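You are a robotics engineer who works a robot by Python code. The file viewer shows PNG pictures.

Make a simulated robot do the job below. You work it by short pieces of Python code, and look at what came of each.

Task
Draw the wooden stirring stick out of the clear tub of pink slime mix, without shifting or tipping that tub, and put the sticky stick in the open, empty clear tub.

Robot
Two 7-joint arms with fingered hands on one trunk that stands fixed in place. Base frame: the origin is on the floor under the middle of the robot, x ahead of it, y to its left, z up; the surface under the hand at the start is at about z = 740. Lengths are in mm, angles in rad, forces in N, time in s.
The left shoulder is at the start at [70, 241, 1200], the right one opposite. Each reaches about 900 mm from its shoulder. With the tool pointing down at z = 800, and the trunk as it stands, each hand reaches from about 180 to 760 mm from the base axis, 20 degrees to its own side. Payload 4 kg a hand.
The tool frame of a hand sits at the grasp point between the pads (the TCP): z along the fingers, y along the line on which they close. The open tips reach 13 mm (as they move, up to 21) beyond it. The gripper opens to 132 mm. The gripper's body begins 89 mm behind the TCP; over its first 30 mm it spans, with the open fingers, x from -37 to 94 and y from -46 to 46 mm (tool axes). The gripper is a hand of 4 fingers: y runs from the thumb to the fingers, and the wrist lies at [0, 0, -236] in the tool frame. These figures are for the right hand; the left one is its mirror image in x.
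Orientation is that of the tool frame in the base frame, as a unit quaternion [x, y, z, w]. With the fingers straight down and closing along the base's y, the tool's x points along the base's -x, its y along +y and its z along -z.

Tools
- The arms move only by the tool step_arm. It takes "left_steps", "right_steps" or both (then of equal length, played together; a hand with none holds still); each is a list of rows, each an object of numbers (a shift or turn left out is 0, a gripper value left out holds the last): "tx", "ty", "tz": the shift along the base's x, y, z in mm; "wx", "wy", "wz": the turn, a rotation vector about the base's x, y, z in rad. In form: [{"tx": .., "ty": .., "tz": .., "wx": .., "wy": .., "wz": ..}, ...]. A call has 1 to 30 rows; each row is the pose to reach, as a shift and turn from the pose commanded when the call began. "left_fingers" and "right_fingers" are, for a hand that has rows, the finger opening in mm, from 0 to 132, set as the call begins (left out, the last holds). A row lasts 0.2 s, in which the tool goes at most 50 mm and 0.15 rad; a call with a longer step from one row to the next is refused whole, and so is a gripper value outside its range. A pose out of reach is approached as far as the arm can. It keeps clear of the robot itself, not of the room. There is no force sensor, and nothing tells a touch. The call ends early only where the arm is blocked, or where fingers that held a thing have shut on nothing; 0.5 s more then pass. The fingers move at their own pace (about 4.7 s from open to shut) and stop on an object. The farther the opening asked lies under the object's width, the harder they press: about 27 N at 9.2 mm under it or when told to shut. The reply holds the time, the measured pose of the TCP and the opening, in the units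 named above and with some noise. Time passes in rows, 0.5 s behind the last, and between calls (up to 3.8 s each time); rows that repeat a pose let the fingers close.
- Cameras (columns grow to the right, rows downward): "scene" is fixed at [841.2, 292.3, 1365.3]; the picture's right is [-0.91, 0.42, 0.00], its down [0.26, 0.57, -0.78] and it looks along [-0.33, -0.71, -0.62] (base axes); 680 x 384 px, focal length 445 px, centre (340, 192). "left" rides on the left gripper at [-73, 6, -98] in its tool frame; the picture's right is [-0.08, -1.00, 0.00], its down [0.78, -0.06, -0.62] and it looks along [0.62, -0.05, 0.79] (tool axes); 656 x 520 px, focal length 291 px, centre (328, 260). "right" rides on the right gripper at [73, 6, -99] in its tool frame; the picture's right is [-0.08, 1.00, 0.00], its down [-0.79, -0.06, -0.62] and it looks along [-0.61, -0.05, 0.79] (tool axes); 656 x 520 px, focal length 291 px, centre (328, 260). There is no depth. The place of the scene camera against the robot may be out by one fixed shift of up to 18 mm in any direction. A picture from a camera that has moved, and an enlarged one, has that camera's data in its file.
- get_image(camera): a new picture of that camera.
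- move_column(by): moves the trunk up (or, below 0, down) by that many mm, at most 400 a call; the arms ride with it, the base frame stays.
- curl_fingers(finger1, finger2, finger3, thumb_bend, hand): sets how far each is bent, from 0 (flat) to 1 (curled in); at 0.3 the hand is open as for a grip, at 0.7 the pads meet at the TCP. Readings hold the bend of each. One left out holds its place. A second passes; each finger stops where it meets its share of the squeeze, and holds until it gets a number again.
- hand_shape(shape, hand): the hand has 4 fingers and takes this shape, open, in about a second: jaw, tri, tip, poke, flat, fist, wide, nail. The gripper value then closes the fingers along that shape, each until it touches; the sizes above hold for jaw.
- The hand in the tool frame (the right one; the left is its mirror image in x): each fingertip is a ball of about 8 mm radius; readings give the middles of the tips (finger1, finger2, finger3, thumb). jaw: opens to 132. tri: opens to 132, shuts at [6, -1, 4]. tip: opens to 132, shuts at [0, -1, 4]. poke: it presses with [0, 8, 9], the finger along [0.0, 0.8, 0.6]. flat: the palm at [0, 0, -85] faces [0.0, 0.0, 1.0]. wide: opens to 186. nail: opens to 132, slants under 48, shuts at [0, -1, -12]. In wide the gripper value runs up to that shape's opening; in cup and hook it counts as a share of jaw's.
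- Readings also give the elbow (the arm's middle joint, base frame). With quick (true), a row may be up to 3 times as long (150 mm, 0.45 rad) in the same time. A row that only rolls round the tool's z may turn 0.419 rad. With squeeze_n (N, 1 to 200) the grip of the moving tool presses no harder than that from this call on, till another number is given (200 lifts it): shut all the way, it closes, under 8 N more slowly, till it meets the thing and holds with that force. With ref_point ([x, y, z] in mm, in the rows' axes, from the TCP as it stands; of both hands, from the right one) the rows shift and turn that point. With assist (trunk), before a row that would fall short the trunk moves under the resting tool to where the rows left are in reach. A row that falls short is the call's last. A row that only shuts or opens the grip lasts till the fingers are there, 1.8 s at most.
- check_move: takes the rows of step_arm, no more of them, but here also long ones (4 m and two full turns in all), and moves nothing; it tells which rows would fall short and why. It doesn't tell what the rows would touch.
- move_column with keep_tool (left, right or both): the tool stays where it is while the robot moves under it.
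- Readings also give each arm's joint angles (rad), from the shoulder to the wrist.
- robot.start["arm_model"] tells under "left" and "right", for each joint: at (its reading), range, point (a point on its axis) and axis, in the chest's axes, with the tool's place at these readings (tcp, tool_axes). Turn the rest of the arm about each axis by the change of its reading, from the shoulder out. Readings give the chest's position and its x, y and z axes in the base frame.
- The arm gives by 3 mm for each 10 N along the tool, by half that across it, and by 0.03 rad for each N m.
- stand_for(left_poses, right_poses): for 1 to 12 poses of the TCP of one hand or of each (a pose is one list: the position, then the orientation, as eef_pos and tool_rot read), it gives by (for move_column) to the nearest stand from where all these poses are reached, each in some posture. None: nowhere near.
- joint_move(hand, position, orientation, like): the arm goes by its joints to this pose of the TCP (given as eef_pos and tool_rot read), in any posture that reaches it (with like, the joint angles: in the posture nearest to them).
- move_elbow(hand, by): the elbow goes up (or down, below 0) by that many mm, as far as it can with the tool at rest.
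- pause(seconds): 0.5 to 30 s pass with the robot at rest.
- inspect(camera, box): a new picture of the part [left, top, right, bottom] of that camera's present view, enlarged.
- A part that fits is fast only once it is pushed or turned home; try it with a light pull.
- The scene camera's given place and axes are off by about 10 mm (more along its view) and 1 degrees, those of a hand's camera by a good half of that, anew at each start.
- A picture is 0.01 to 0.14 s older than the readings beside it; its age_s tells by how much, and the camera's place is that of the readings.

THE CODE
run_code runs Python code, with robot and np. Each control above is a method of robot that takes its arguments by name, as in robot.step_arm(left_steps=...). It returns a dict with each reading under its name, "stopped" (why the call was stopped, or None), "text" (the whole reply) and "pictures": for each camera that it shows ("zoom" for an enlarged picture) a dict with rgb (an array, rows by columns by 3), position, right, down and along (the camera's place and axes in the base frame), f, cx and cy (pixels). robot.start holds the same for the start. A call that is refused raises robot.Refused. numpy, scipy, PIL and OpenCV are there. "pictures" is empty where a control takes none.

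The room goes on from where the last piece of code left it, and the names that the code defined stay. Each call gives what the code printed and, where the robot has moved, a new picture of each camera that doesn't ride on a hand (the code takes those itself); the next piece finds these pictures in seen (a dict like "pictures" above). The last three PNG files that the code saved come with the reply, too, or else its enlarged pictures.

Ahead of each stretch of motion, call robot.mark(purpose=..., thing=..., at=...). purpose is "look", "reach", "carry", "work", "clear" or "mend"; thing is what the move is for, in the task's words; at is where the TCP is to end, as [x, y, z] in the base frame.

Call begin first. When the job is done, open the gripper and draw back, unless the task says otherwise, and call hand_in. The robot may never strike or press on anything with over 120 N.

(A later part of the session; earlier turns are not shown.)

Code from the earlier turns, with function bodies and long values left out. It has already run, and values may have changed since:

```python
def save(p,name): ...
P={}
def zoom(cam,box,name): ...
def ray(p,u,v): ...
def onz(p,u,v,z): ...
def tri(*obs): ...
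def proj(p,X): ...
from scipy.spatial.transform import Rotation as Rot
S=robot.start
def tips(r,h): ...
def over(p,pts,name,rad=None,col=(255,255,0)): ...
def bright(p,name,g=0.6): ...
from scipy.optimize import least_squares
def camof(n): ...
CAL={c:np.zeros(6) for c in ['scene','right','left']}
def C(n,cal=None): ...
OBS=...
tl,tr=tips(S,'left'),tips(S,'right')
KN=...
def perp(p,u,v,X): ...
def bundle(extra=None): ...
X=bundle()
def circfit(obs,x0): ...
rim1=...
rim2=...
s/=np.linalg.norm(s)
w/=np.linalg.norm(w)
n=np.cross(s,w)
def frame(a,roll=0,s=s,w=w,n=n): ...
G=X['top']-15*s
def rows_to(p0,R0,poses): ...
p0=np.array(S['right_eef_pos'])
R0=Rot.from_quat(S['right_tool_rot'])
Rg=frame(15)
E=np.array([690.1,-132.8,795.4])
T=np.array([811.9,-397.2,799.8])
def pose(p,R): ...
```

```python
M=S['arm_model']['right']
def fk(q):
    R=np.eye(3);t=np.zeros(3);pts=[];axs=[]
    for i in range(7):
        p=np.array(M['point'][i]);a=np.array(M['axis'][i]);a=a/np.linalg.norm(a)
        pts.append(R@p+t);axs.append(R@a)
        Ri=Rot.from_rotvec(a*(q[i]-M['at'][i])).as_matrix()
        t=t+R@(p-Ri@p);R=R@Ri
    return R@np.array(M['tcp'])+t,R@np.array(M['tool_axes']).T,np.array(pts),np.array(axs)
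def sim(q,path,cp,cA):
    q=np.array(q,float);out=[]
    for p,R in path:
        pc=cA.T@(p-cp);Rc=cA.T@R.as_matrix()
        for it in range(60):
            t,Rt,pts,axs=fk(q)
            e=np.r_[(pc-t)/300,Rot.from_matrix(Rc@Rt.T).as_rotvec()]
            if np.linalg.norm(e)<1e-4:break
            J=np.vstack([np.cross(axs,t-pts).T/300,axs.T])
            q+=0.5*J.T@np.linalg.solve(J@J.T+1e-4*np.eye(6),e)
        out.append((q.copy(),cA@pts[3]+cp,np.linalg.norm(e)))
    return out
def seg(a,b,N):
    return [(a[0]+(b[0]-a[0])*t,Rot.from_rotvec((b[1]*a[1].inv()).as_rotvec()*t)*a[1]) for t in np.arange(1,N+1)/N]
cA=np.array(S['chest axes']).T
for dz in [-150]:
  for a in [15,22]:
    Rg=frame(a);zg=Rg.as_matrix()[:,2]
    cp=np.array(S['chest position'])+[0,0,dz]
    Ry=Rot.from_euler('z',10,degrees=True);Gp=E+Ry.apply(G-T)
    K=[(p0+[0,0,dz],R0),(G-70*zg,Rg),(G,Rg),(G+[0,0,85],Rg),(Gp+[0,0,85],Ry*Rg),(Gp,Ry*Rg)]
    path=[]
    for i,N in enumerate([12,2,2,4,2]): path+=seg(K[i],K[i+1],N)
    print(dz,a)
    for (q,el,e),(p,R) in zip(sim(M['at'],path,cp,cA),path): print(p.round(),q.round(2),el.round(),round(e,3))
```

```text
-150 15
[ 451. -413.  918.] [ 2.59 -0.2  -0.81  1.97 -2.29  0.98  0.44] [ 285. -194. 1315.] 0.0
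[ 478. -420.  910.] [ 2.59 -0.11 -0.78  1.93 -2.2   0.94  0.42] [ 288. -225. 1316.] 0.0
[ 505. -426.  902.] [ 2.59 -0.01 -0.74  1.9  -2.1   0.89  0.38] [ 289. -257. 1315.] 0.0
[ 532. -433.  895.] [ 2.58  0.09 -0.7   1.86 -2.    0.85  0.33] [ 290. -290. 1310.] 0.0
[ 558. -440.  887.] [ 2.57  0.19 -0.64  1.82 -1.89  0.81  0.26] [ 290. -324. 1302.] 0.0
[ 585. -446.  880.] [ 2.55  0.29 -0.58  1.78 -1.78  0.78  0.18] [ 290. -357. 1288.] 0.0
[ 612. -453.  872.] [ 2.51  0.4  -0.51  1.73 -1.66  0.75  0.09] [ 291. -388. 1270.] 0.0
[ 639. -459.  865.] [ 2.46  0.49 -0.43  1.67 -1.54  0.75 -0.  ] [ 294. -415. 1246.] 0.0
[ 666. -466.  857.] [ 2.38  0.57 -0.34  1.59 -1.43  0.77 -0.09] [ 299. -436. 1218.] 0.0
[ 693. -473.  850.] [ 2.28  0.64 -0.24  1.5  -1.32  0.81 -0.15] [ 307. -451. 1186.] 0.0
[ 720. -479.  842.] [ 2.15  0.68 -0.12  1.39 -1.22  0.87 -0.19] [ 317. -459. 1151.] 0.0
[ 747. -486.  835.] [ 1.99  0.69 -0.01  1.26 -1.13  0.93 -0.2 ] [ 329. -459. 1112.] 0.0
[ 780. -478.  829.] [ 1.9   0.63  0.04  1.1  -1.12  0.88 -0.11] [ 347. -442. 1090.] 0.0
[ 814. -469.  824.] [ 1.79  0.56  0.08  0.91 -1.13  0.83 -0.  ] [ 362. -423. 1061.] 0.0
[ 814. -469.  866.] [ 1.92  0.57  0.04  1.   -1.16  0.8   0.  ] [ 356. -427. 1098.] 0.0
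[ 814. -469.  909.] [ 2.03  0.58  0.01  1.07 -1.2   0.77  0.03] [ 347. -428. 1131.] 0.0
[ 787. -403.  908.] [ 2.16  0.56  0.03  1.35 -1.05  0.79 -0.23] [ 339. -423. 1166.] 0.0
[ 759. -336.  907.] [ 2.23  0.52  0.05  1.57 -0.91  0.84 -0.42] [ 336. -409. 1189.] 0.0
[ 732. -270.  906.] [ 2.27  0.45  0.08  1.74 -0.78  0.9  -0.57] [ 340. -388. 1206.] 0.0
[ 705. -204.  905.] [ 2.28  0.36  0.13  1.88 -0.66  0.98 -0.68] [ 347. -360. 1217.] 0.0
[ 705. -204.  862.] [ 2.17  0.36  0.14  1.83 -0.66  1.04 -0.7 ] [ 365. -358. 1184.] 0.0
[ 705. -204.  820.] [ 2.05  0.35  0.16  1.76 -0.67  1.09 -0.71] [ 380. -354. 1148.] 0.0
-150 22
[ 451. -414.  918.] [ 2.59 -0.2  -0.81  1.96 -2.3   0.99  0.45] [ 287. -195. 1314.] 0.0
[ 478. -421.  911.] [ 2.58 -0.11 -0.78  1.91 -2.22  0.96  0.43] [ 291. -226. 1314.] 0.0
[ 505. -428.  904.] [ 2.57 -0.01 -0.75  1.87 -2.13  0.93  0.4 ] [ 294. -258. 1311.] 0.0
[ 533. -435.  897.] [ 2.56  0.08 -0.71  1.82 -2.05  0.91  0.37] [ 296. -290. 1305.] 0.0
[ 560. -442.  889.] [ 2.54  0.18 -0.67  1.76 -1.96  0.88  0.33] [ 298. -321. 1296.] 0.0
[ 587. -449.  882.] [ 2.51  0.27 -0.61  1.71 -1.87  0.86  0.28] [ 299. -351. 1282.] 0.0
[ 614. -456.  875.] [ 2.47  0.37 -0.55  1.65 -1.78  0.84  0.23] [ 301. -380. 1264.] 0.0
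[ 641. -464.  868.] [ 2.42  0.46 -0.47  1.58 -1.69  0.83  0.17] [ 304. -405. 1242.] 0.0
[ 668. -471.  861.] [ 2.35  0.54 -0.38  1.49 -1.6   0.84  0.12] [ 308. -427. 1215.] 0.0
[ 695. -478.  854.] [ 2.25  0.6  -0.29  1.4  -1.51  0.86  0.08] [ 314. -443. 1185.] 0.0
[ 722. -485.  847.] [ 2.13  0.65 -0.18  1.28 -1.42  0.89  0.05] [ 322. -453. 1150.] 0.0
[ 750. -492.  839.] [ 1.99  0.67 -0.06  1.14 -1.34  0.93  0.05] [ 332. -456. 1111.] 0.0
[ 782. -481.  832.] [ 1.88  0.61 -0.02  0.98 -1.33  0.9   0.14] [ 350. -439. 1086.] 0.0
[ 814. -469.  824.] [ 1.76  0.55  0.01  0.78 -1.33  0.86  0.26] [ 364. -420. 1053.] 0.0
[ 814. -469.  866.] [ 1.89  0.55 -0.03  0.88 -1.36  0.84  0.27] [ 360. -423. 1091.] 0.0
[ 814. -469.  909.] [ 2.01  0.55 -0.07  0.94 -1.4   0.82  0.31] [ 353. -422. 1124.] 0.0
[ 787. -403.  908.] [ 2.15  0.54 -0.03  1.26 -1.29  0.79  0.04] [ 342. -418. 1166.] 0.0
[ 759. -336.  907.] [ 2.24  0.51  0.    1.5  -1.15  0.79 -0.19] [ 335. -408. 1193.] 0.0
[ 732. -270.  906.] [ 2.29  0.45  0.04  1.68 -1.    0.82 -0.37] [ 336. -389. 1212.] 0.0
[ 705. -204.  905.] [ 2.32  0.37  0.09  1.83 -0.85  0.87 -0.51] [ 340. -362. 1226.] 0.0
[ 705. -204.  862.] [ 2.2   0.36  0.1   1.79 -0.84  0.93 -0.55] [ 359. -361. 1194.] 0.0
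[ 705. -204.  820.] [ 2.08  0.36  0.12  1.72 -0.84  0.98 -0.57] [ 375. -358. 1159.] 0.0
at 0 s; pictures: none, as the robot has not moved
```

```python
Rg=frame(18);zg=Rg.as_matrix()[:,2]
PRE=G-60*zg
robot.mark(purpose='reach',thing='wooden stirring stick',at=list(map(float,G-5*zg)))
r=robot.move_column(by=-150)
print(r['stopped'])
r=robot.hand_shape(shape='tip',hand='right')
print(r['text'])
p0=np.array(r['right_eef_pos']);R0=Rot.from_quat(r['right_tool_rot'])
def bez(pts,t):
    pts=[np.array(p,float) for p in pts]
    while len(pts)>1: pts=[a+(b-a)*t for a,b in zip(pts[:-1],pts[1:])]
    return pts[0]
def ss(t): t=np.clip(t,0,1);return t*t*(3-2*t)
def slerp(A,B,t): return Rot.from_rotvec((B*A.inv()).as_rotvec()*t)*A
N=20
path=[(bez([p0,p0+[130,-40,0],PRE-90*zg,PRE],ss(t)),slerp(R0,Rg,ss(t/0.92))) for t in np.arange(1,N+1)/N]
rows=rows_to(p0,R0,path)
print(robot.check_move(right_steps=rows)['text'])
P['rA']=robot.get_image(camera='right')['pictures']['right'];save(P['rA'],'rA.png')
```

```text
None
time_s: 3.3
left_eef_pos: [460.4, -22.5, 903.5]
left_tool_rot: [-0.002, 1.0, 0.0, -0.001]
left_width: 131.7
left_shape: jaw
left_bend: [0.3, 0.3, 0.3, 0.3]
left_fingertips: [[-23.1, 73.5, 4.8], [0.5, 74.1, 4.5], [22.7, 74.4, 4.7], [-0.3, -75.6, 3.6]]
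left_joint angles: [2.581, 0.225, 1.386, 2.011, 2.025, 1.316, 0.11]
left_elbow: [465.6, 288.3, 1208.0]
right_eef_pos: [440.3, -406.2, 873.0]
right_tool_rot: [0.0, 0.996, 0.0, -0.085]
right_width: 131.9
right_shape: tip
right_bend: [0.05, 0.3, 0.05, 0.24]
right_fingertips: [[22.6, 98.8, -10.5], [0.1, 73.8, 4.8], [-23.1, 99.2, -10.0], [0.6, -75.3, 1.9]]
right_joint angles: [2.96, -0.288, -0.84, 2.187, -2.438, 0.937, 0.38]
right_elbow: [393.5, -165.0, 1293.9]
trunk travel left (down, up): [-63.0, 288.0]
chest position: [150.4, 0.1, 1050.1]
chest axes: [[0.886, 0.0, -0.4637], [0.0, 1.0, 0.0], [0.4637, 0.0, 0.886]]
every row is in reach
right fingertips at the last pose, as now bent (base frame): [[737.0, -414.0, 904.0], [759.0, -442.0, 894.0], [752.0, -449.0, 929.0], [760.0, -530.0, 773.0]]
at 3 s; pictures: scene, rA.png
```

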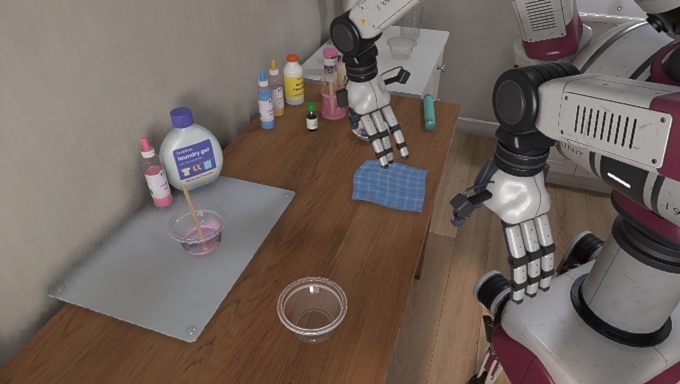

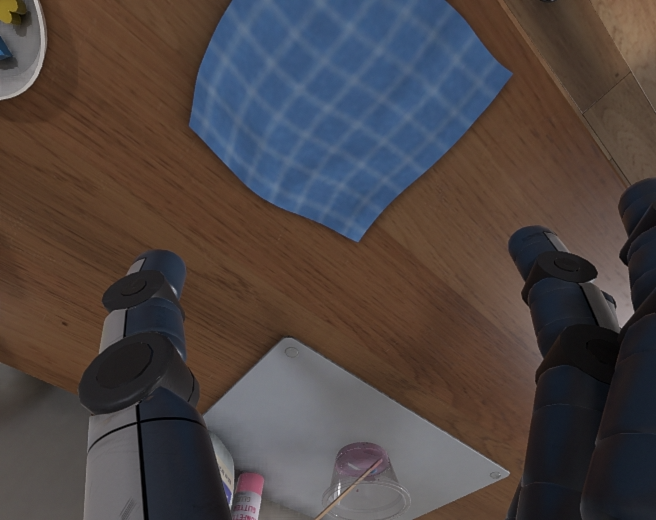

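```python
OBS['kA'].append(('rA',292,352));OBS['kB'].append(('rA',495,475));OBS['c1'].append(('rA',359,241.5));OBS['c2'].append(('rA',513,74));OBS['c3'].append(('rA',189.5,126))
r=robot.step_arm(right_steps=rows,right_fingers=32)
print(r['text'],r['pictures'].keys())
print(PRE,Rg.as_quat())
P['rB']=robot.get_image(camera='right')['pictures']['right'];save(P['rB'],'rB.png')
over(C('rB'),list(tips(r,'right')),'rBo.png',8)
print([ (k,proj(C('rB'),X[k])) for k in ['top','bot','kB','kC','glue','gel']])
zoom('scene',[130,110,400,262],'sB')
```

```text
time_s: 7.7
left_eef_pos: [460.4, -22.4, 903.2]
left_tool_rot: [-0.002, 1.0, 0.0, -0.001]
left_width: 131.7
left_shape: jaw
left_bend: [0.3, 0.3, 0.3, 0.3]
left_fingertips: [[-23.1, 73.5, 4.8], [0.5, 74.1, 4.5], [22.7, 74.4, 4.7], [-0.3, -75.6, 3.6]]
left_joint angles: [2.576, 0.225, 1.382, 2.009, 2.023, 1.314, 0.108]
left_elbow: [464.2, 289.9, 1209.4]
right_eef_pos: [756.0, -486.6, 834.9]
right_tool_rot: [0.258, 0.724, 0.374, 0.518]
right_width: 32.4
right_shape: tip
right_bend: [0.03, 0.6, 0.03, 0.6]
right_fingertips: [[23.0, 100.3, -8.8], [0.7, 24.0, 5.5], [-23.1, 99.8, -9.5], [-0.3, -26.3, 2.9]]
right_joint angles: [2.503, 0.464, -0.487, 1.59, -0.949, 1.344, -0.127]
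right_elbow: [451.4, -405.5, 1149.8]
right joints allow a turn about the tool's z of: [3.316, -4.538]
trunk travel left (down, up): [-63.0, 288.0]
chest position: [149.7, -0.1, 1051.7]
chest axes: [[0.8875, -0.0001, -0.4608], [0.0, 1.0, -0.0001], [0.4608, 0.0001, 0.8875]] dict_keys([])
[ 757.257 -485.788  834.852] [0.258 0.724 0.373 0.519]
[('top', array([340.774, 223.961])), ('bot', array([319.953, -99.449])), ('kB', array([ 498.364, -403.307])), ('kC', array([314.019,  90.244])), ('glue', array([362.746, 338.014])), ('gel', array([363.111, 474.023]))]
sB {'position': array([ 841.2,  292.3, 1365.3]), 'right': array([-0.906,  0.422,  0.   ]), 'down': array([ 0.264,  0.567, -0.781]), 'along': array([-0.33 , -0.708, -0.625]), 'f': 1119.7, 'cx': 528.9, 'cy': 207.1, 'age_s': 0.132} (384, 680, 3)
at 8 s; pictures: scene, rB.png, rBo.png, sB.png
```

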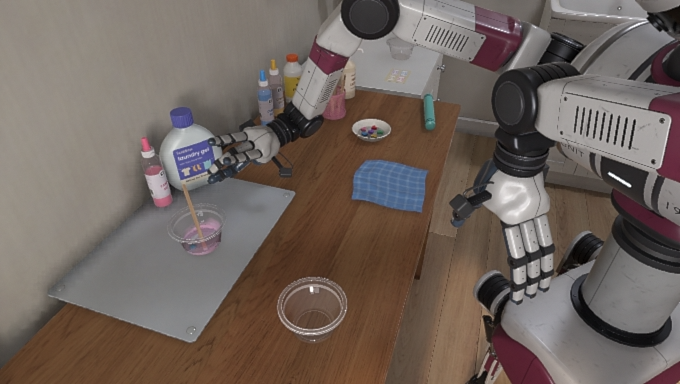

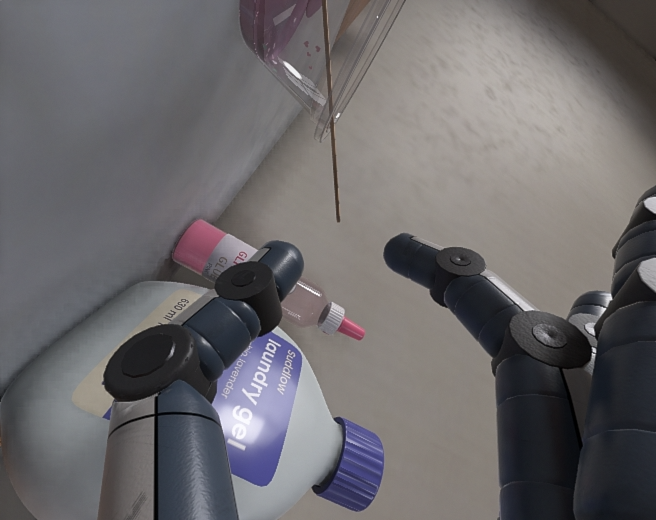

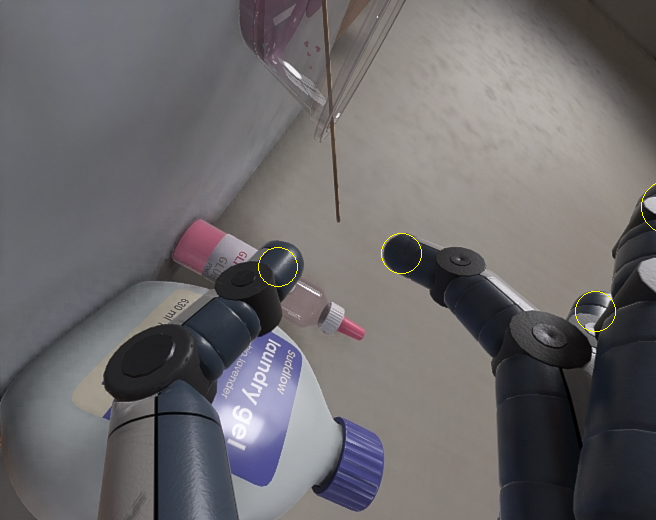

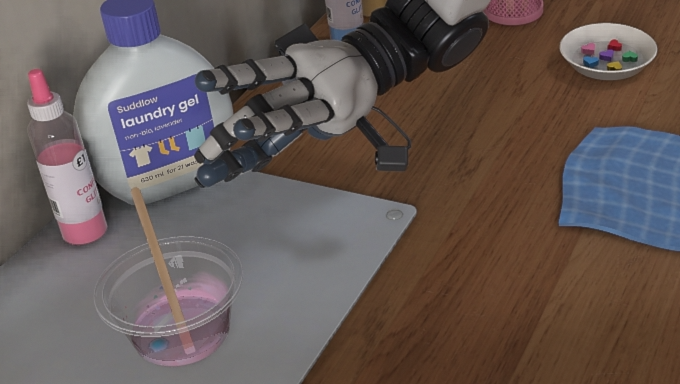

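```python
rB=r
bright(zoom('right',[240,130,440,289],'rB1'),'rB1.png',0.8)
zoom('scene',[172,160,252,205],'sB1')
q=C('sB1');q['rgb']=(255*(q['rgb']/255.)**0.7).astype(np.uint8)
over(q,list(tips(r,'right')),'sB1.png',8)
print([proj(C('sB1'),t) for t in tips(r,'right')],proj(C('sB1'),X['top']))
print([proj(C('rB1'),t) for t in tips(r,'right')],proj(C('rB1'),X['top']))
```

```text
rB1 {'position': array([ 637.3, -455. ,  815.7]), 'right': array([0.013, 0.527, 0.85 ]), 'down': array([-0.322, -0.802,  0.503]), 'along': array([ 0.947, -0.28 ,  0.159]), 'f': 952.9, 'cx': 288.8, 'cy': 425.2, 'age_s': 0.112} (520, 656, 3)
sB1 {'position': array([ 841.2,  292.3, 1365.3]), 'right': array([-0.906,  0.422,  0.   ]), 'down': array([ 0.264,  0.567, -0.781]), 'along': array([-0.33 , -0.708, -0.625]), 'f': 3779.0, 'cx': 1428.0, 'cy': 272.8, 'age_s': 0.132} (384, 680, 3)
[array([448.16 ,  17.954]), array([326.641, 101.653]), array([ 319.957, -147.835]), array([332.509, 167.097])] [ 99.176 207.059]
[array([1400.869,  251.495]), array([528.189, 403.955]), array([1163.848,  593.667]), array([124.457, 448.351])] [330.571 307.351]
at 8 s; pictures: rB1.png, sB1.png
```

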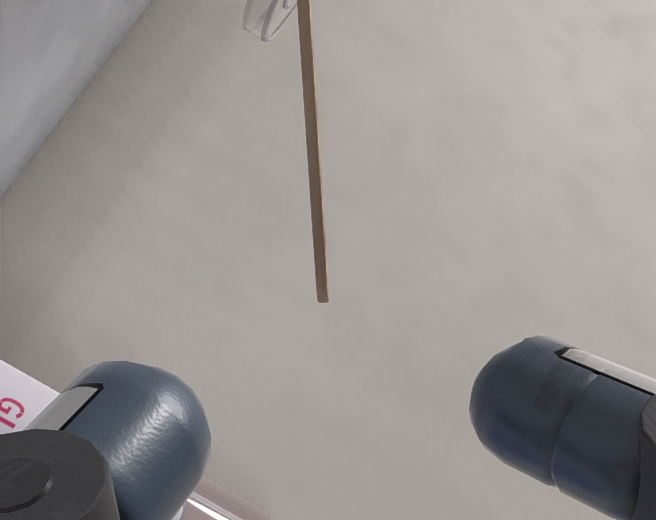

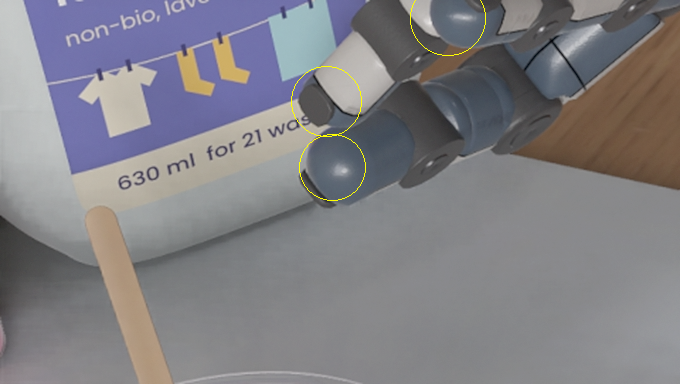

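```python
tb=tips(rB,'right')
OBS['top']=[('s9',269,93),('r9',141,421),('rB1',323,302),('sB1',98,206)]
OBS['glue'].append(('rB',363,335));OBS['gel'].append(('rB',368,472))
KN+=[('sB1',333,100,tb[1]),('sB1',338,168,tb[3]),('rB1',533,403,tb[1]),('rB1',135,436,tb[3])]*2
OBS.pop('gel')
X=bundle()
s=(X['top']-X['bot']);s/=np.linalg.norm(s)
w=np.cross([0,0,1],s);w/=np.linalg.norm(w);n=np.cross(s,w)
G=X['top']-15*s
TG=G-Rg.apply([0.2,-1,4.2])+0.4*n
print('G',G,'TCP',TG,'shift',TG-rB['right_eef_pos'],Rg.inv().apply(TG-rB['right_eef_pos']))
print(circfit(rim1,[827,-389,795,58]),circfit(rim2,[680,-120,810,58]))
```

```text
cost 14.505751200669662 147 60
scene [-7.188 -0.293 11.245  0.012  0.012  0.01 ]
right [-4.584 -4.641  9.247  0.006 -0.001  0.002]
left [-5.223  0.889 -1.644 -0.     0.008  0.007]
kA [ 612.849 -467.519  744.884] [np.float64(0.5), np.float64(0.2), np.float64(0.5)]
kB [ 873.549 -206.661  744.679] [np.float64(0.4), np.float64(0.7), np.float64(1.0)]
kC [1062.648 -394.205  745.074] [np.float64(0.2), np.float64(0.3)]
c1 [ 488.177 -392.081  744.889] [np.float64(0.2), np.float64(0.8), np.float64(0.7), np.float64(0.2)]
c2 [ 375.327 -288.109  745.295] [np.float64(0.3), np.float64(0.6), np.float64(0.7), np.float64(0.5)]
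c3 [ 388.589 -509.581  746.297] [np.float64(0.5), np.float64(0.3), np.float64(0.2), np.float64(0.5)]
c4 [ 277.421 -403.025  747.946] [np.float64(0.0), np.float64(0.0)]
green [ 445.797 -713.884  818.512] [np.float64(0.7), np.float64(0.7)]
hblue [ 334.162 -619.735  750.084] [np.float64(0.2), np.float64(0.2)]
hpink [ 323.003 -645.667  749.369] [np.float64(0.3), np.float64(0.3)]
hyel [ 316.992 -598.477  750.82 ] [np.float64(0.3), np.float64(0.3)]
top [ 815.95  -482.165  831.879] [np.float64(0.2), np.float64(0.5), np.float64(0.5), np.float64(0.4)]
bot [ 812.907 -369.48   750.654] [np.float64(0.0), np.float64(0.0)]
glue [ 861.334 -560.375  906.185] [np.float64(0.2), np.float64(0.5), np.float64(0.6)]
[('s4', array([0.8, 0.1])), ('s4', array([-1. , -0.3])), ('s4', array([-1. , -0.1])), ('s4', array([-1.1,  0. ])), ('s5', array([ 1.9, -0.3])), ('s5', array([0.6, 0.8])), ('s5', array([0.1, 0.2])), ('s5', array([0.2, 0. ])), ('r4', array([-0.4, -0.1])), ('r4', array([ 0.2, -0.2])), ('r4', array([ 0.9, -0.7])), ('r5', array([-0.1, -1.1])), ('left', array([ 1. , -0.7])), ('left', array([0.5, 0.1])), ('left', array([-0.5, -0.6])), ('left', array([-1.1,  0.7])), ('sB1', array([ 0. , -0.2])), ('sB1', array([ 0.1, -0.9])), ('rB1', array([-0.3, -0.5])), ('rB1', array([-1. ,  0.8])), ('sB1', array([ 0. , -0.2])), ('sB1', array([ 0.1, -0.9])), ('rB1', array([-0.3, -0.5])), ('rB1', array([-1. ,  0.8]))]
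G [ 815.621 -470.     823.11 ] TCP [ 811.699 -470.479  825.119] shift [55.699 16.121 -9.781] [-0.542  0.755 58.797]
(array([ 813.415, -397.08 ,  799.257,   54.756]), np.float64(1.716822029596976)) (array([ 691.065, -132.253,  794.896,   54.546]), np.float64(1.2268492271992741))
at 8 s; pictures: none, as the robot has not moved
```

```python
robot.mark(purpose='reach',thing='wooden stirring stick',at=list(map(float,TG)))
p0=np.array(rB['right_eef_pos'])
N=7
rows=rows_to(p0,Rg,[(p0+(TG-p0)*ss(t),Rg) for t in np.arange(1,N+1)/N])
r=robot.step_arm(right_steps=rows,right_fingers=16)
def show(r): print(r['stopped'],{k:r[k] for k in r if k.startswith('right') or k=='time_s'})
show(r);rC=r
print(tips(r,'right'),tips(r,'right')[[1,3]].mean(0),G)
P['rC']=robot.get_image(camera='right')['pictures']['right'];save(P['rC'],'rC.png')
bright(zoom('right',[240,160,440,319],'rC1'),'rC1.png',0.8)
bright(zoom('scene',[140,160,260,228],'sC1'),'sC1.png',0.8)
```

```text
None {'time_s': 9.4, 'right_eef_pos': [812.3, -469.4, 824.8], 'right_tool_rot': [0.259, 0.725, 0.374, 0.517], 'right_width': 16.9, 'right_shape': 'tip', 'right_bend': [0.02, 0.65, 0.02, 0.65], 'right_fingertips': [[22.9, 101.6, -11.9], [0.7, 16.3, 5.1], [-23.6, 102.3, -11.3], [0.1, -18.3, 3.2]], 'right_joint angles': [2.414, 0.419, -0.403, 1.415, -0.894, 1.232, -0.059], 'right_elbow': [464.9, -388.7, 1126.0], "right joints allow a turn about the tool's z of": [3.316, -4.538]}
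[[ 792.354 -395.668  896.593]
 [ 816.698 -457.914  836.671]
 [ 808.312 -430.543  922.903]
 [ 815.49  -479.17   809.324]] [ 816.094 -468.542  822.997] [ 815.621 -470.     823.11 ]
rC1 {'position': array([ 693.9, -437.6,  807.6]), 'right': array([0.013, 0.524, 0.852]), 'down': array([-0.323, -0.804,  0.499]), 'along': array([ 0.946, -0.281,  0.159]), 'f': 952.9, 'cx': 288.8, 'cy': 327.0, 'age_s': 0.12} (520, 656, 3)
sC1 {'position': array([ 841.2,  292.3, 1365.3]), 'right': array([-0.906,  0.422,  0.   ]), 'down': array([ 0.264,  0.567, -0.781]), 'along': array([-0.33 , -0.708, -0.625]), 'f': 2510.6, 'cx': 1130.6, 'cy': 180.7, 'age_s': 0.107} (384, 680, 3)
at 9 s; pictures: scene, rC.png, rC1.png, sC1.png
```

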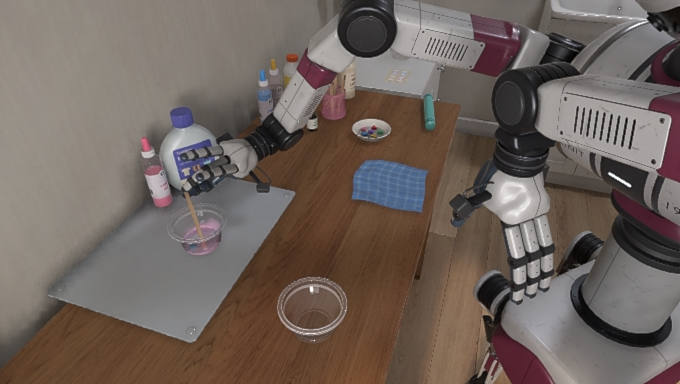

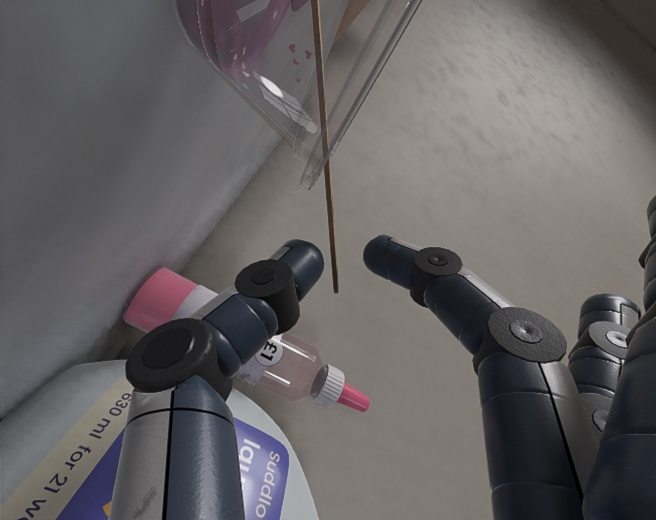

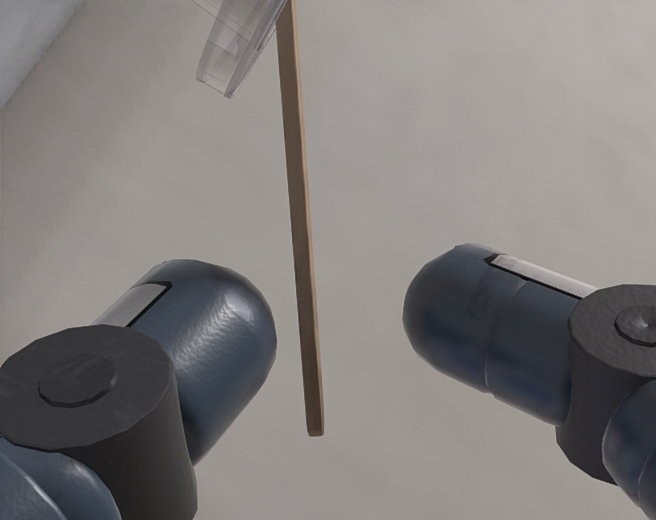

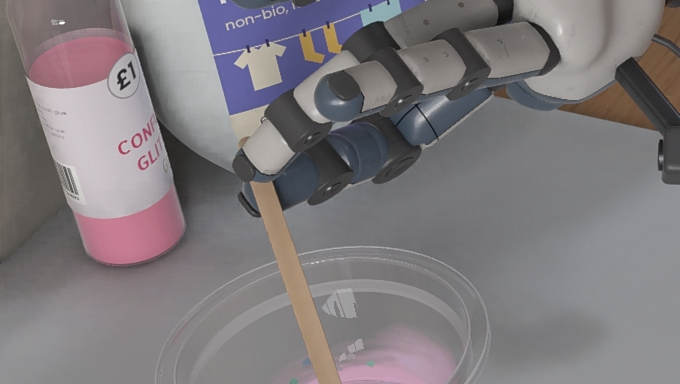

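```python
tc=tips(rC,'right')
print('pred top',proj(C('rC1'),X['top']),'tips',proj(C('rC1'),tc[1]),proj(C('rC1'),tc[3]))
t2,e=tri((C('rC1'),316,435),(C('s9'),269,93));print(t2,e,Rg.inv().apply(t2-X['top']))
zoom('scene',[165,170,225,204],'sC2')
q=C('sC2');q['rgb']=(255*(q['rgb']/255.)**0.7).astype(np.uint8)
over(q,[tc[1],tc[3]],'sC2.png',8)
print(proj(C('sC2'),tc[[1,3]].mean(0)),proj(C('sC2'),G))
r=robot.get_image(camera='right');print(r['text'])
```

```text
pred top [317.14  434.824] tips [454.523 298.259] [175.293 329.857]
[ 815.782 -482.241  831.791] [0.1, 0.1] [ 0.047 -0.114 -0.163]
sC2 {'position': array([ 841.2,  292.3, 1365.3]), 'right': array([-0.906,  0.422,  0.   ]), 'down': array([ 0.264,  0.567, -0.781]), 'along': array([-0.33 , -0.708, -0.625]), 'f': 5021.2, 'cx': 1977.6, 'cy': 248.5, 'age_s': 0.107} (384, 680, 3)
[236.45  245.319] [237.486 239.429]
taken
at 9 s; pictures: sC2.png
```

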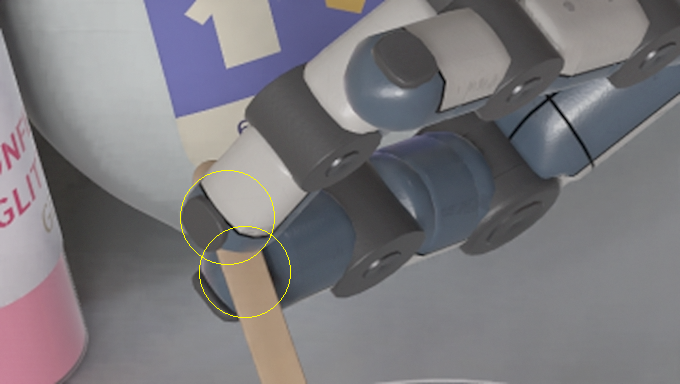

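```python
p0=np.array(rC['right_eef_pos'])
d=-2.5*n
rows=rows_to(p0,Rg,[(p0+d,Rg)]*4)
r=robot.step_arm(right_steps=rows,right_fingers=0,squeeze_n=7)
show(r);rD=r
P['rD']=robot.get_image(camera='right')['pictures']['right'];save(P['rD'],'rD.png')
bright(zoom('right',[240,160,440,319],'rD1'),'rD1.png',0.8)
bright(zoom('scene',[130,178,274,259],'sD1'),'sD1.png',1)
```

```text
None {'time_s': 10.7, 'right_eef_pos': [810.9, -470.9, 824.1], 'right_tool_rot': [0.258, 0.725, 0.374, 0.518], 'right_width': 0.0, 'right_shape': 'tip', 'right_bend': [0.02, 0.71, 0.02, 0.69], 'right_fingertips': [[22.9, 101.4, -10.1], [0.2, 5.1, 4.4], [-23.4, 100.8, -11.3], [0.5, -9.4, 2.9]], 'right_joint angles': [2.409, 0.421, -0.403, 1.414, -0.894, 1.234, -0.061], 'right_elbow': [465.6, -390.2, 1122.5], "right joints allow a turn about the tool's z of": [3.316, -4.538]}
rD1 {'position': array([ 693.7, -438. ,  804.5]), 'right': array([0.012, 0.526, 0.851]), 'down': array([-0.323, -0.803,  0.501]), 'along': array([ 0.947, -0.281,  0.16 ]), 'f': 952.9, 'cx': 288.8, 'cy': 327.0, 'age_s': 0.133} (520, 656, 3)
sD1 {'position': array([ 841.2,  292.3, 1365.3]), 'right': array([-0.906,  0.422,  0.   ]), 'down': array([ 0.264,  0.567, -0.781]), 'along': array([-0.33 , -0.708, -0.625]), 'f': 2099.4, 'cx': 991.7, 'cy': 66.9, 'age_s': 0.12} (384, 680, 3)
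at 11 s; pictures: scene, rD.png, rD1.png, sD1.png
```

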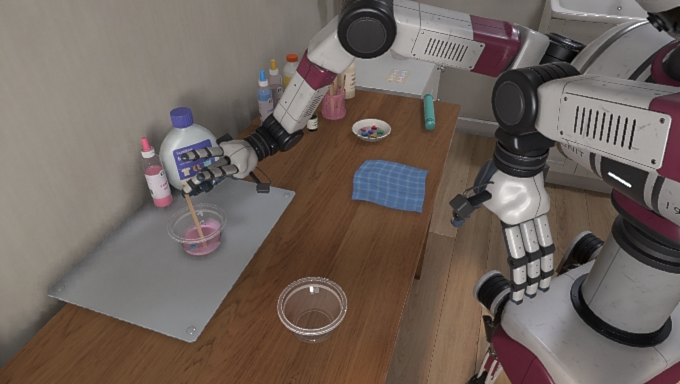

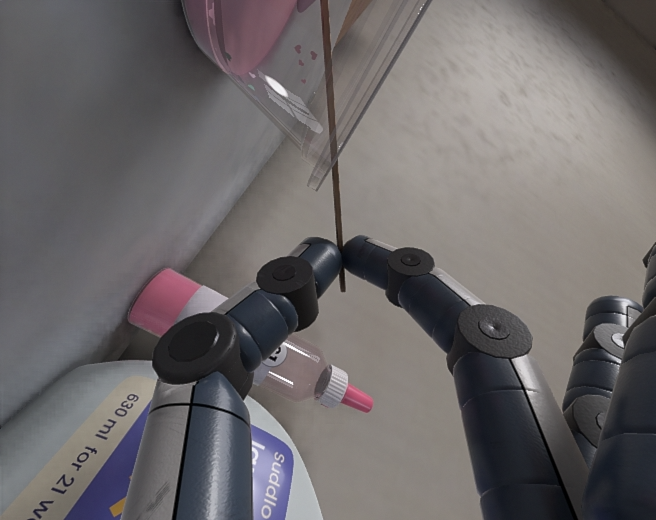

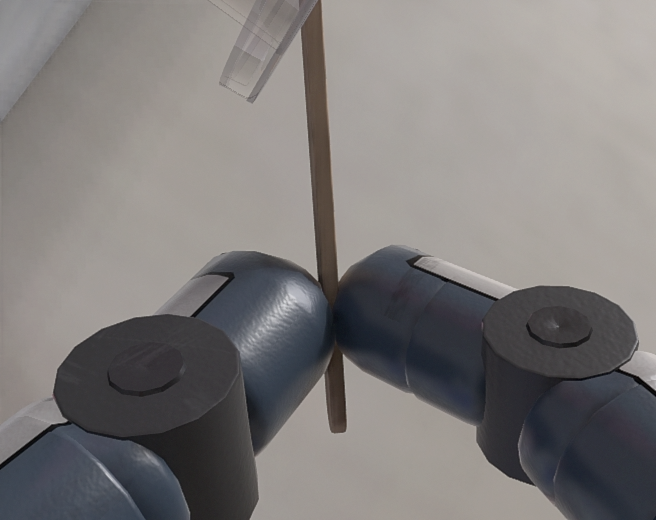

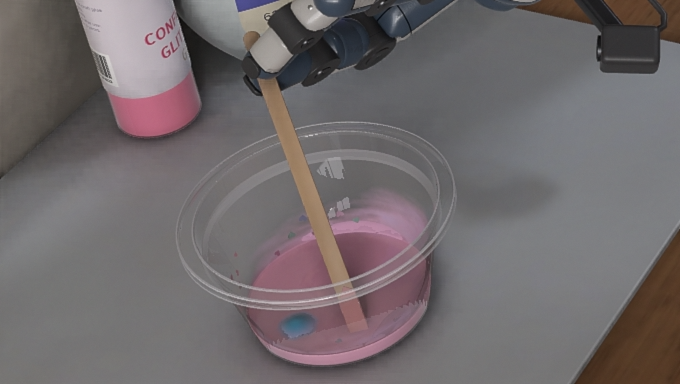

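```python
p0=np.array(rD['right_eef_pos'])
d=np.array([0,-14,28.])
robot.mark(purpose='work',thing='wooden stirring stick, drawn out of the tub of pink slime mix',at=list(map(float,p0+d)))
N=8
rows=rows_to(p0,Rg,[(p0+d*ss(t),Rg) for t in np.arange(1,N+1)/N])
r=robot.step_arm(right_steps=rows)
show(r);rE=r
P['rE']=robot.get_image(camera='right')['pictures']['right'];save(P['rE'],'rE.png')
bright(zoom('right',[240,160,440,319],'rE1'),'rE1.png',0.8)
bright(zoom('scene',[130,160,306,259],'sE1'),'sE1.png',1)
print(proj(C('sE1'),X['bot']+d),proj(C('sE1'),X['top']+d))
```

```text
None {'time_s': 12.6, 'right_eef_pos': [810.5, -484.3, 850.5], 'right_tool_rot': [0.258, 0.725, 0.374, 0.517], 'right_width': 0.0, 'right_shape': 'tip', 'right_bend': [0.16, 0.71, 0.26, 0.69], 'right_fingertips': [[23.2, 87.2, -0.4], [0.2, 5.1, 4.4], [-22.4, 78.3, 2.6], [0.5, -9.4, 2.9]], 'right_joint angles': [2.468, 0.429, -0.449, 1.412, -0.939, 1.223, -0.005], 'right_elbow': [458.0, -397.5, 1141.2], "right joints allow a turn about the tool's z of": [3.142, -4.538]}
rE1 {'position': array([ 694.4, -454.3,  832.9]), 'right': array([0.015, 0.526, 0.851]), 'down': array([-0.322, -0.803,  0.502]), 'along': array([ 0.947, -0.282,  0.157]), 'f': 952.9, 'cx': 288.8, 'cy': 327.0, 'age_s': 0.111} (520, 656, 3)
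sE1 {'position': array([ 841.2,  292.3, 1365.3]), 'right': array([-0.906,  0.422,  0.   ]), 'down': array([ 0.264,  0.567, -0.781]), 'along': array([-0.33 , -0.708, -0.625]), 'f': 1717.7, 'cx': 811.4, 'cy': 124.4, 'age_s': 0.131} (384, 680, 3)
[274.991 289.511] [190.05   35.419]
at 13 s; pictures: scene, rE.png, rE1.png, sE1.png
```

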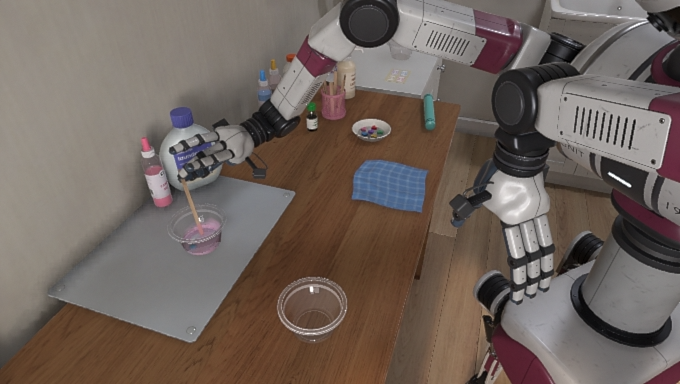

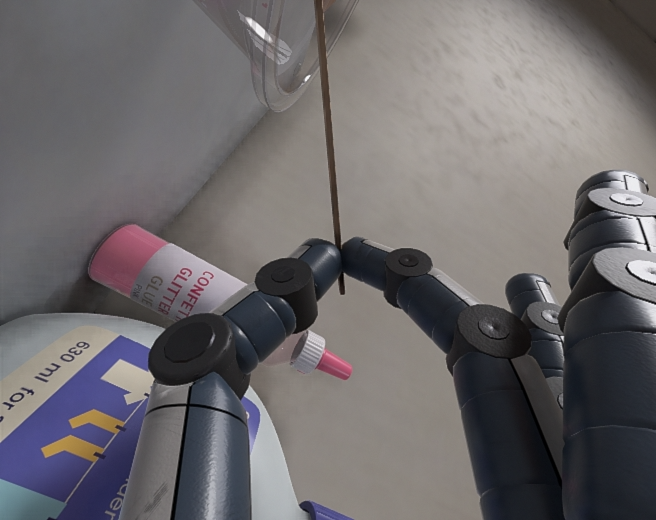

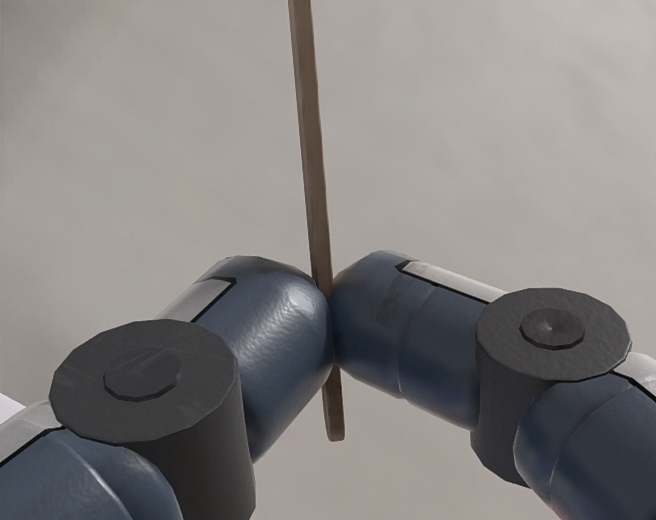

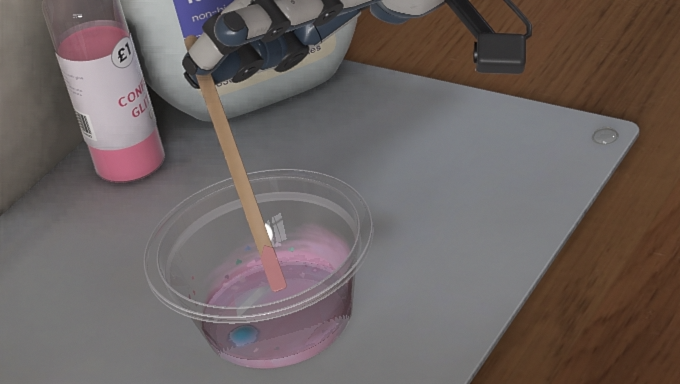

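```python
r=robot.get_image(camera='right');show(r)
P['rE2']=r['pictures']['right'];save(P['rE2'],'rE2.png')
bright(zoom('scene',[150,110,310,200],'sE2'),'sE2.png',0.8)
```

```text
None {}
sE2 {'position': array([ 841.2,  292.3, 1365.3]), 'right': array([-0.906,  0.422,  0.   ]), 'down': array([ 0.264,  0.567, -0.781]), 'along': array([-0.33 , -0.708, -0.625]), 'f': 1889.5, 'cx': 807.5, 'cy': 349.2, 'age_s': 0.131} (384, 680, 3)
at 13 s; pictures: rE2.png, sE2.png
```

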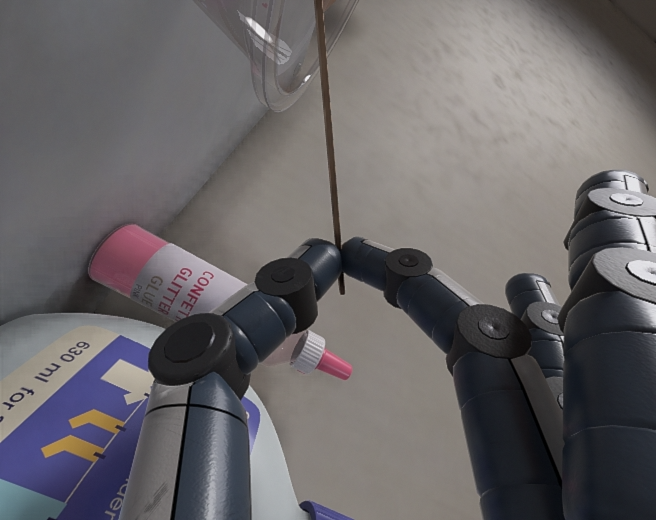

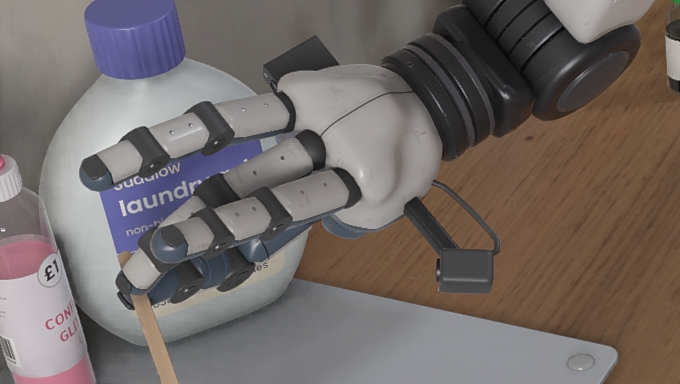

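```python
p0=np.array(rE['right_eef_pos'])
d=np.array([-6,6,55.])
robot.mark(purpose='work',thing='wooden stirring stick, drawn out of the tub of pink slime mix',at=list(map(float,p0+d)))
N=6
rows=rows_to(p0,Rg,[(bez([p0,p0+[0,0,30],p0+d],ss(t)),Rg) for t in np.arange(1,N+1)/N])
r=robot.step_arm(right_steps=rows)
show(r);rF=r
P['rF']=robot.get_image(camera='right')['pictures']['right'];save(P['rF'],'rF.png')
bright(zoom('scene',[90,125,320,255],'sF1'),'sF1.png',1)
```

```text
None {'time_s': 14.1, 'right_eef_pos': [805.3, -480.8, 903.6], 'right_tool_rot': [0.258, 0.725, 0.374, 0.518], 'right_width': 0.0, 'right_shape': 'tip', 'right_bend': [0.16, 0.71, 0.26, 0.69], 'right_fingertips': [[23.2, 87.2, -0.4], [0.2, 5.1, 4.4], [-22.4, 78.3, 2.6], [0.5, -9.4, 2.9]], 'right_joint angles': [2.611, 0.387, -0.51, 1.506, -0.976, 1.206, 0.037], 'right_elbow': [448.9, -385.9, 1184.8], "right joints allow a turn about the tool's z of": [3.142, -4.712]}
sF1 {'position': array([ 841.2,  292.3, 1365.3]), 'right': array([-0.906,  0.422,  0.   ]), 'down': array([ 0.264,  0.567, -0.781]), 'along': array([-0.33 , -0.708, -0.625]), 'f': 1313.2, 'cx': 738.8, 'cy': 197.9, 'age_s': 0.126} (384, 680, 3)
at 14 s; pictures: scene, rF.png, sF1.png
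```

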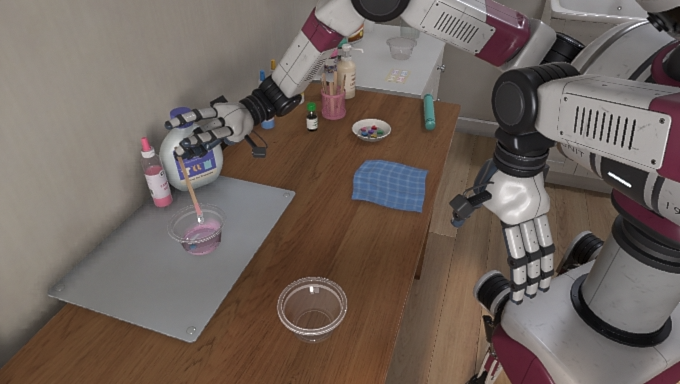

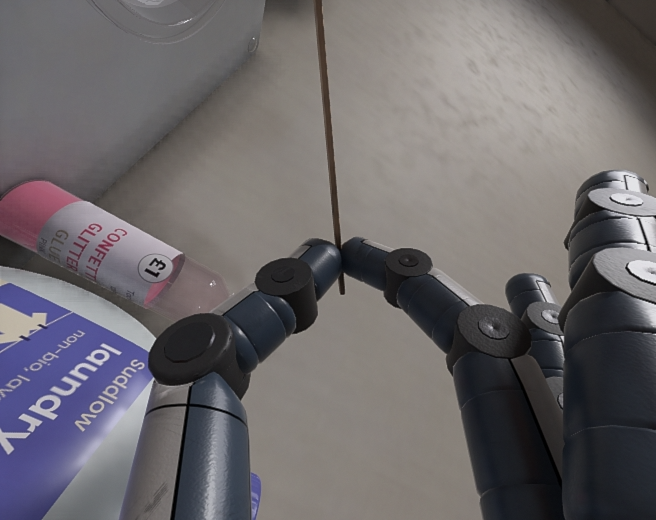

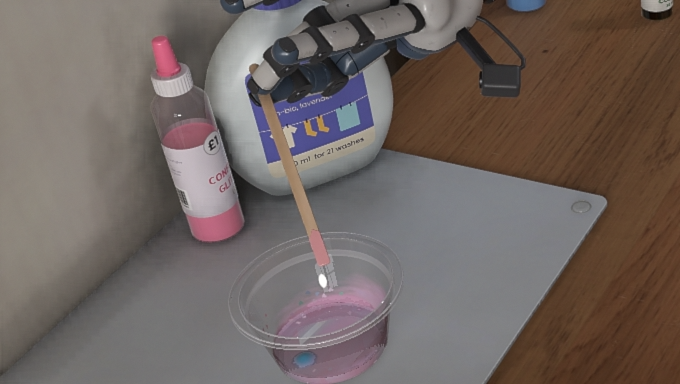

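```python
zoom('scene',[350,10,460,72],'sF2')
zoom('scene',[120,145,270,230],'sF3')
zoom('scene',[250,270,390,349],'sF4')
```

```text
sF2 {'position': array([ 841.2,  292.3, 1365.3]), 'right': array([-0.906,  0.422,  0.   ]), 'down': array([ 0.264,  0.567, -0.781]), 'along': array([-0.33 , -0.708, -0.625]), 'f': 2748.3, 'cx': -61.8, 'cy': 1125.5, 'age_s': 0.126} (384, 680, 3)
sF3 {'position': array([ 841.2,  292.3, 1365.3]), 'right': array([-0.906,  0.422,  0.   ]), 'down': array([ 0.264,  0.567, -0.781]), 'along': array([-0.33 , -0.708, -0.625]), 'f': 2008.5, 'cx': 995.1, 'cy': 212.3, 'age_s': 0.126} (384, 680, 3)
sF4 {'position': array([ 841.2,  292.3, 1365.3]), 'right': array([-0.906,  0.422,  0.   ]), 'down': array([ 0.264,  0.567, -0.781]), 'along': array([-0.33 , -0.708, -0.625]), 'f': 2159.4, 'cx': 437.1, 'cy': -378.7, 'age_s': 0.126} (384, 680, 3)
at 14 s; pictures: sF2.png, sF3.png, sF4.png
```

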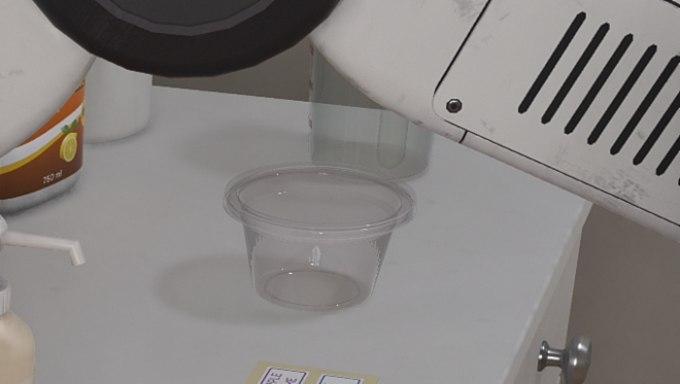

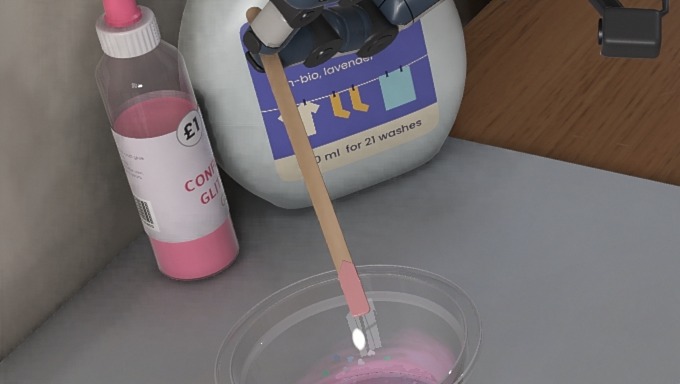

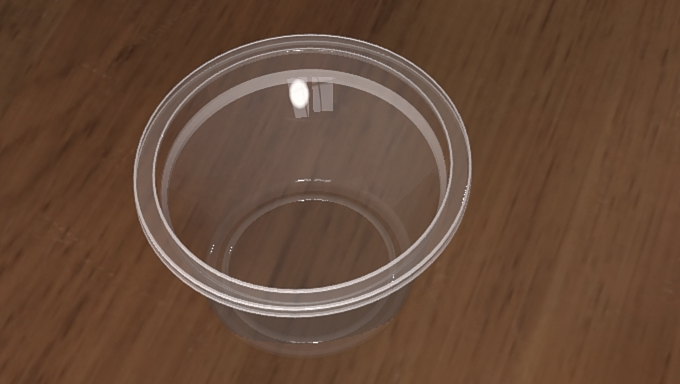

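```python
def stick_from(rn,top_r,line_r,sn,top_s,bot_s):
    top,e=tri((C(rn),*top_r),(C(sn),*top_s))
    o,d1=ray(C(rn),*top_r);_,d2=ray(C(rn),*line_r);nn=np.cross(d1,d2)
    o2,d=ray(C(sn),*bot_s);bot=o2+d*((o-o2)@nn)/(d@nn)
    v=top-bot;L=np.linalg.norm(v)
    print('top',top,e,'bot',bot,'L',L,'incl',np.degrees(np.arcsin(v[2]/L)),'az',np.degrees(np.arctan2(v[1],v[0])))
    return top,bot
top,bot=stick_from('rF',(342,294),(318.5,0),'sF3',(254,8),(360,315))
pF=np.array(rF['right_eef_pos'])
print(top-pF,bot-pF, 'orig',X['top']-rD['right_eef_pos'],X['bot']-rD['right_eef_pos'])
T=circfit(rim1,[827,-389,795,58])[0][:3];E=circfit(rim2,[680,-120,810,58])[0][:3]
print('rest pose rel. tub',X['top']-T,X['bot']-T)
# inner rim and floor of empty tub
for nm,pts,z in [('inner',[(154,180),(452,165),(310,48),(300,291)],E[2]),('floor',[(211,290),(408,285),(310,356)],740)]:
    print(nm,[ (onz(C('s2'),u,v,z)-E)[:2].round(1) for u,v in pts],[np.linalg.norm((onz(C('s2'),u,v,z)-E)[:2]).round(1) for u,v in pts])
```

```text
top [ 811.028 -492.867  911.886] [0.5, 0.5] bot [ 807.13  -380.478  828.636] L 139.91878914357085 incl 36.51194577502128 az -88.01341858619517
[  5.728 -12.067   8.286] [  1.83  100.322 -74.964] orig [  5.05  -11.265   7.779] [  2.007 101.42  -73.446]
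rest pose rel. tub [  2.535 -85.085  32.622] [ -0.509  27.601 -48.603]
inner [array([ 45.4, -15.2]), array([-42.6,  21. ]), array([-20.9, -43.6]), array([19.6, 43. ])] [np.float64(47.8), np.float64(47.5), np.float64(48.4), np.float64(47.3)]
floor [array([33.2, -6.4]), array([-26.7,  20.5]), array([13.3, 30.9])] [np.float64(33.8), np.float64(33.7), np.float64(33.7)]
at 14 s; pictures: none, as the robot has not moved
```

```python
bo=bot-pF;to=top-pF
TP=E+np.array([-0.9,25.3,-48.3])-bo
HOV=TP+[0,-2,14]
robot.mark(purpose='carry',thing='sticky stick into the open, empty clear tub',at=list(map(float,TP)))
N=20
up=np.array([HOV[0],HOV[1],pF[2]+10])
ctrl=[pF,pF+(up-pF)*0.5+[0,0,8],up,up,HOV]
dense=np.array([bez(ctrl,t) for t in np.linspace(0,1,400)])
L=np.r_[0,np.cumsum(np.linalg.norm(np.diff(dense,axis=0)*[1,1,2.0],axis=1))]
pts=[np.array([np.interp(ss(t)*L[-1],L,dense[:,k]) for k in range(3)]) for t in np.arange(1,N+1)/N]
for p in pts: b=p+bo; print(p.round(),'end r from empty',np.linalg.norm((b-E)[:2]).round(),'h',(b-E)[2].round())
rows=rows_to(pF,Rg,[(p,Rg) for p in pts])
c=robot.check_move(right_steps=rows);print(c['text'])
if 'every row' in c['text']:
    r=robot.step_arm(right_steps=rows);show(r);rG=r;print(HOV)
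    P['rG']=robot.get_image(camera='right')['pictures']['right'];save(P['rG'],'rG.png')
    bright(zoom('right',[150,0,530,301],'rG1'),'rG1.png',0.8)
    zoom('scene',[215,235,410,345],'sG1')
```

```text
[ 804. -478.  904.] end r from empty 271.0 h 34.0
[ 801. -470.  905.] end r from empty 263.0 h 35.0
[ 795. -458.  906.] end r from empty 249.0 h 36.0
[ 788. -442.  907.] end r from empty 231.0 h 37.0
[ 780. -422.  908.] end r from empty 210.0 h 38.0
[ 770. -399.  910.] end r from empty 185.0 h 40.0
[ 760. -374.  911.] end r from empty 158.0 h 41.0
[ 748. -348.  912.] end r from empty 129.0 h 42.0
[ 736. -320.  912.] end r from empty 99.0 h 42.0
[ 724. -292.  911.] end r from empty 68.0 h 41.0
[ 712. -263.  909.] end r from empty 38.0 h 39.0
[ 701. -238.  904.] end r from empty 12.0 h 34.0
[ 693. -220.  893.] end r from empty 13.0 h 23.0
[ 690. -213.  880.] end r from empty 20.0 h 10.0
[ 689. -210.  868.] end r from empty 22.0 h -2.0
[ 688. -210.  857.] end r from empty 23.0 h -13.0
[ 688. -209.  848.] end r from empty 23.0 h -22.0
[ 688. -209.  841.] end r from empty 23.0 h -29.0
[ 688. -209.  837.] end r from empty 23.0 h -33.0
[ 688. -209.  836.] end r from empty 23.0 h -34.0
every row is in reach
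right fingertips at the last pose, as now bent (base frame): [[680.0, -140.0, 895.0], [693.0, -204.0, 841.0], [698.0, -179.0, 913.0], [691.0, -214.0, 829.0]]
None {'time_s': 18.5, 'right_eef_pos': [689.2, -209.3, 838.6], 'right_tool_rot': [0.258, 0.725, 0.374, 0.518], 'right_width': 0.0, 'right_shape': 'tip', 'right_bend': [0.16, 0.71, 0.26, 0.69], 'right_fingertips': [[23.2, 87.2, -0.4], [0.2, 5.1, 4.4], [-22.4, 78.3, 2.6], [0.5, -9.4, 2.9]], 'right_joint angles': [2.608, -0.016, -0.119, 2.253, -0.347, 1.536, -0.541], 'right_elbow': [475.7, -242.4, 1198.9], "right joints allow a turn about the tool's z of": [5.76, -0.698]}
[ 688.336 -209.276  835.56 ]
rG1 {'position': array([ 570.6, -176.8,  820.1]), 'right': array([0.013, 0.526, 0.85 ]), 'down': array([-0.322, -0.803,  0.502]), 'along': array([ 0.947, -0.28 ,  0.159]), 'f': 503.0, 'cx': 307.3, 'cy': 448.8, 'age_s': 0.127} (520, 656, 3)
sG1 {'position': array([ 841.2,  292.3, 1365.3]), 'right': array([-0.906,  0.422,  0.   ]), 'down': array([ 0.264,  0.567, -0.781]), 'along': array([-0.33 , -0.708, -0.625]), 'f': 1550.4, 'cx': 435.9, 'cy': -149.7, 'age_s': 0.113} (384, 680, 3)
at 19 s; pictures: scene, rG.png, rG1.png, sG1.png
```

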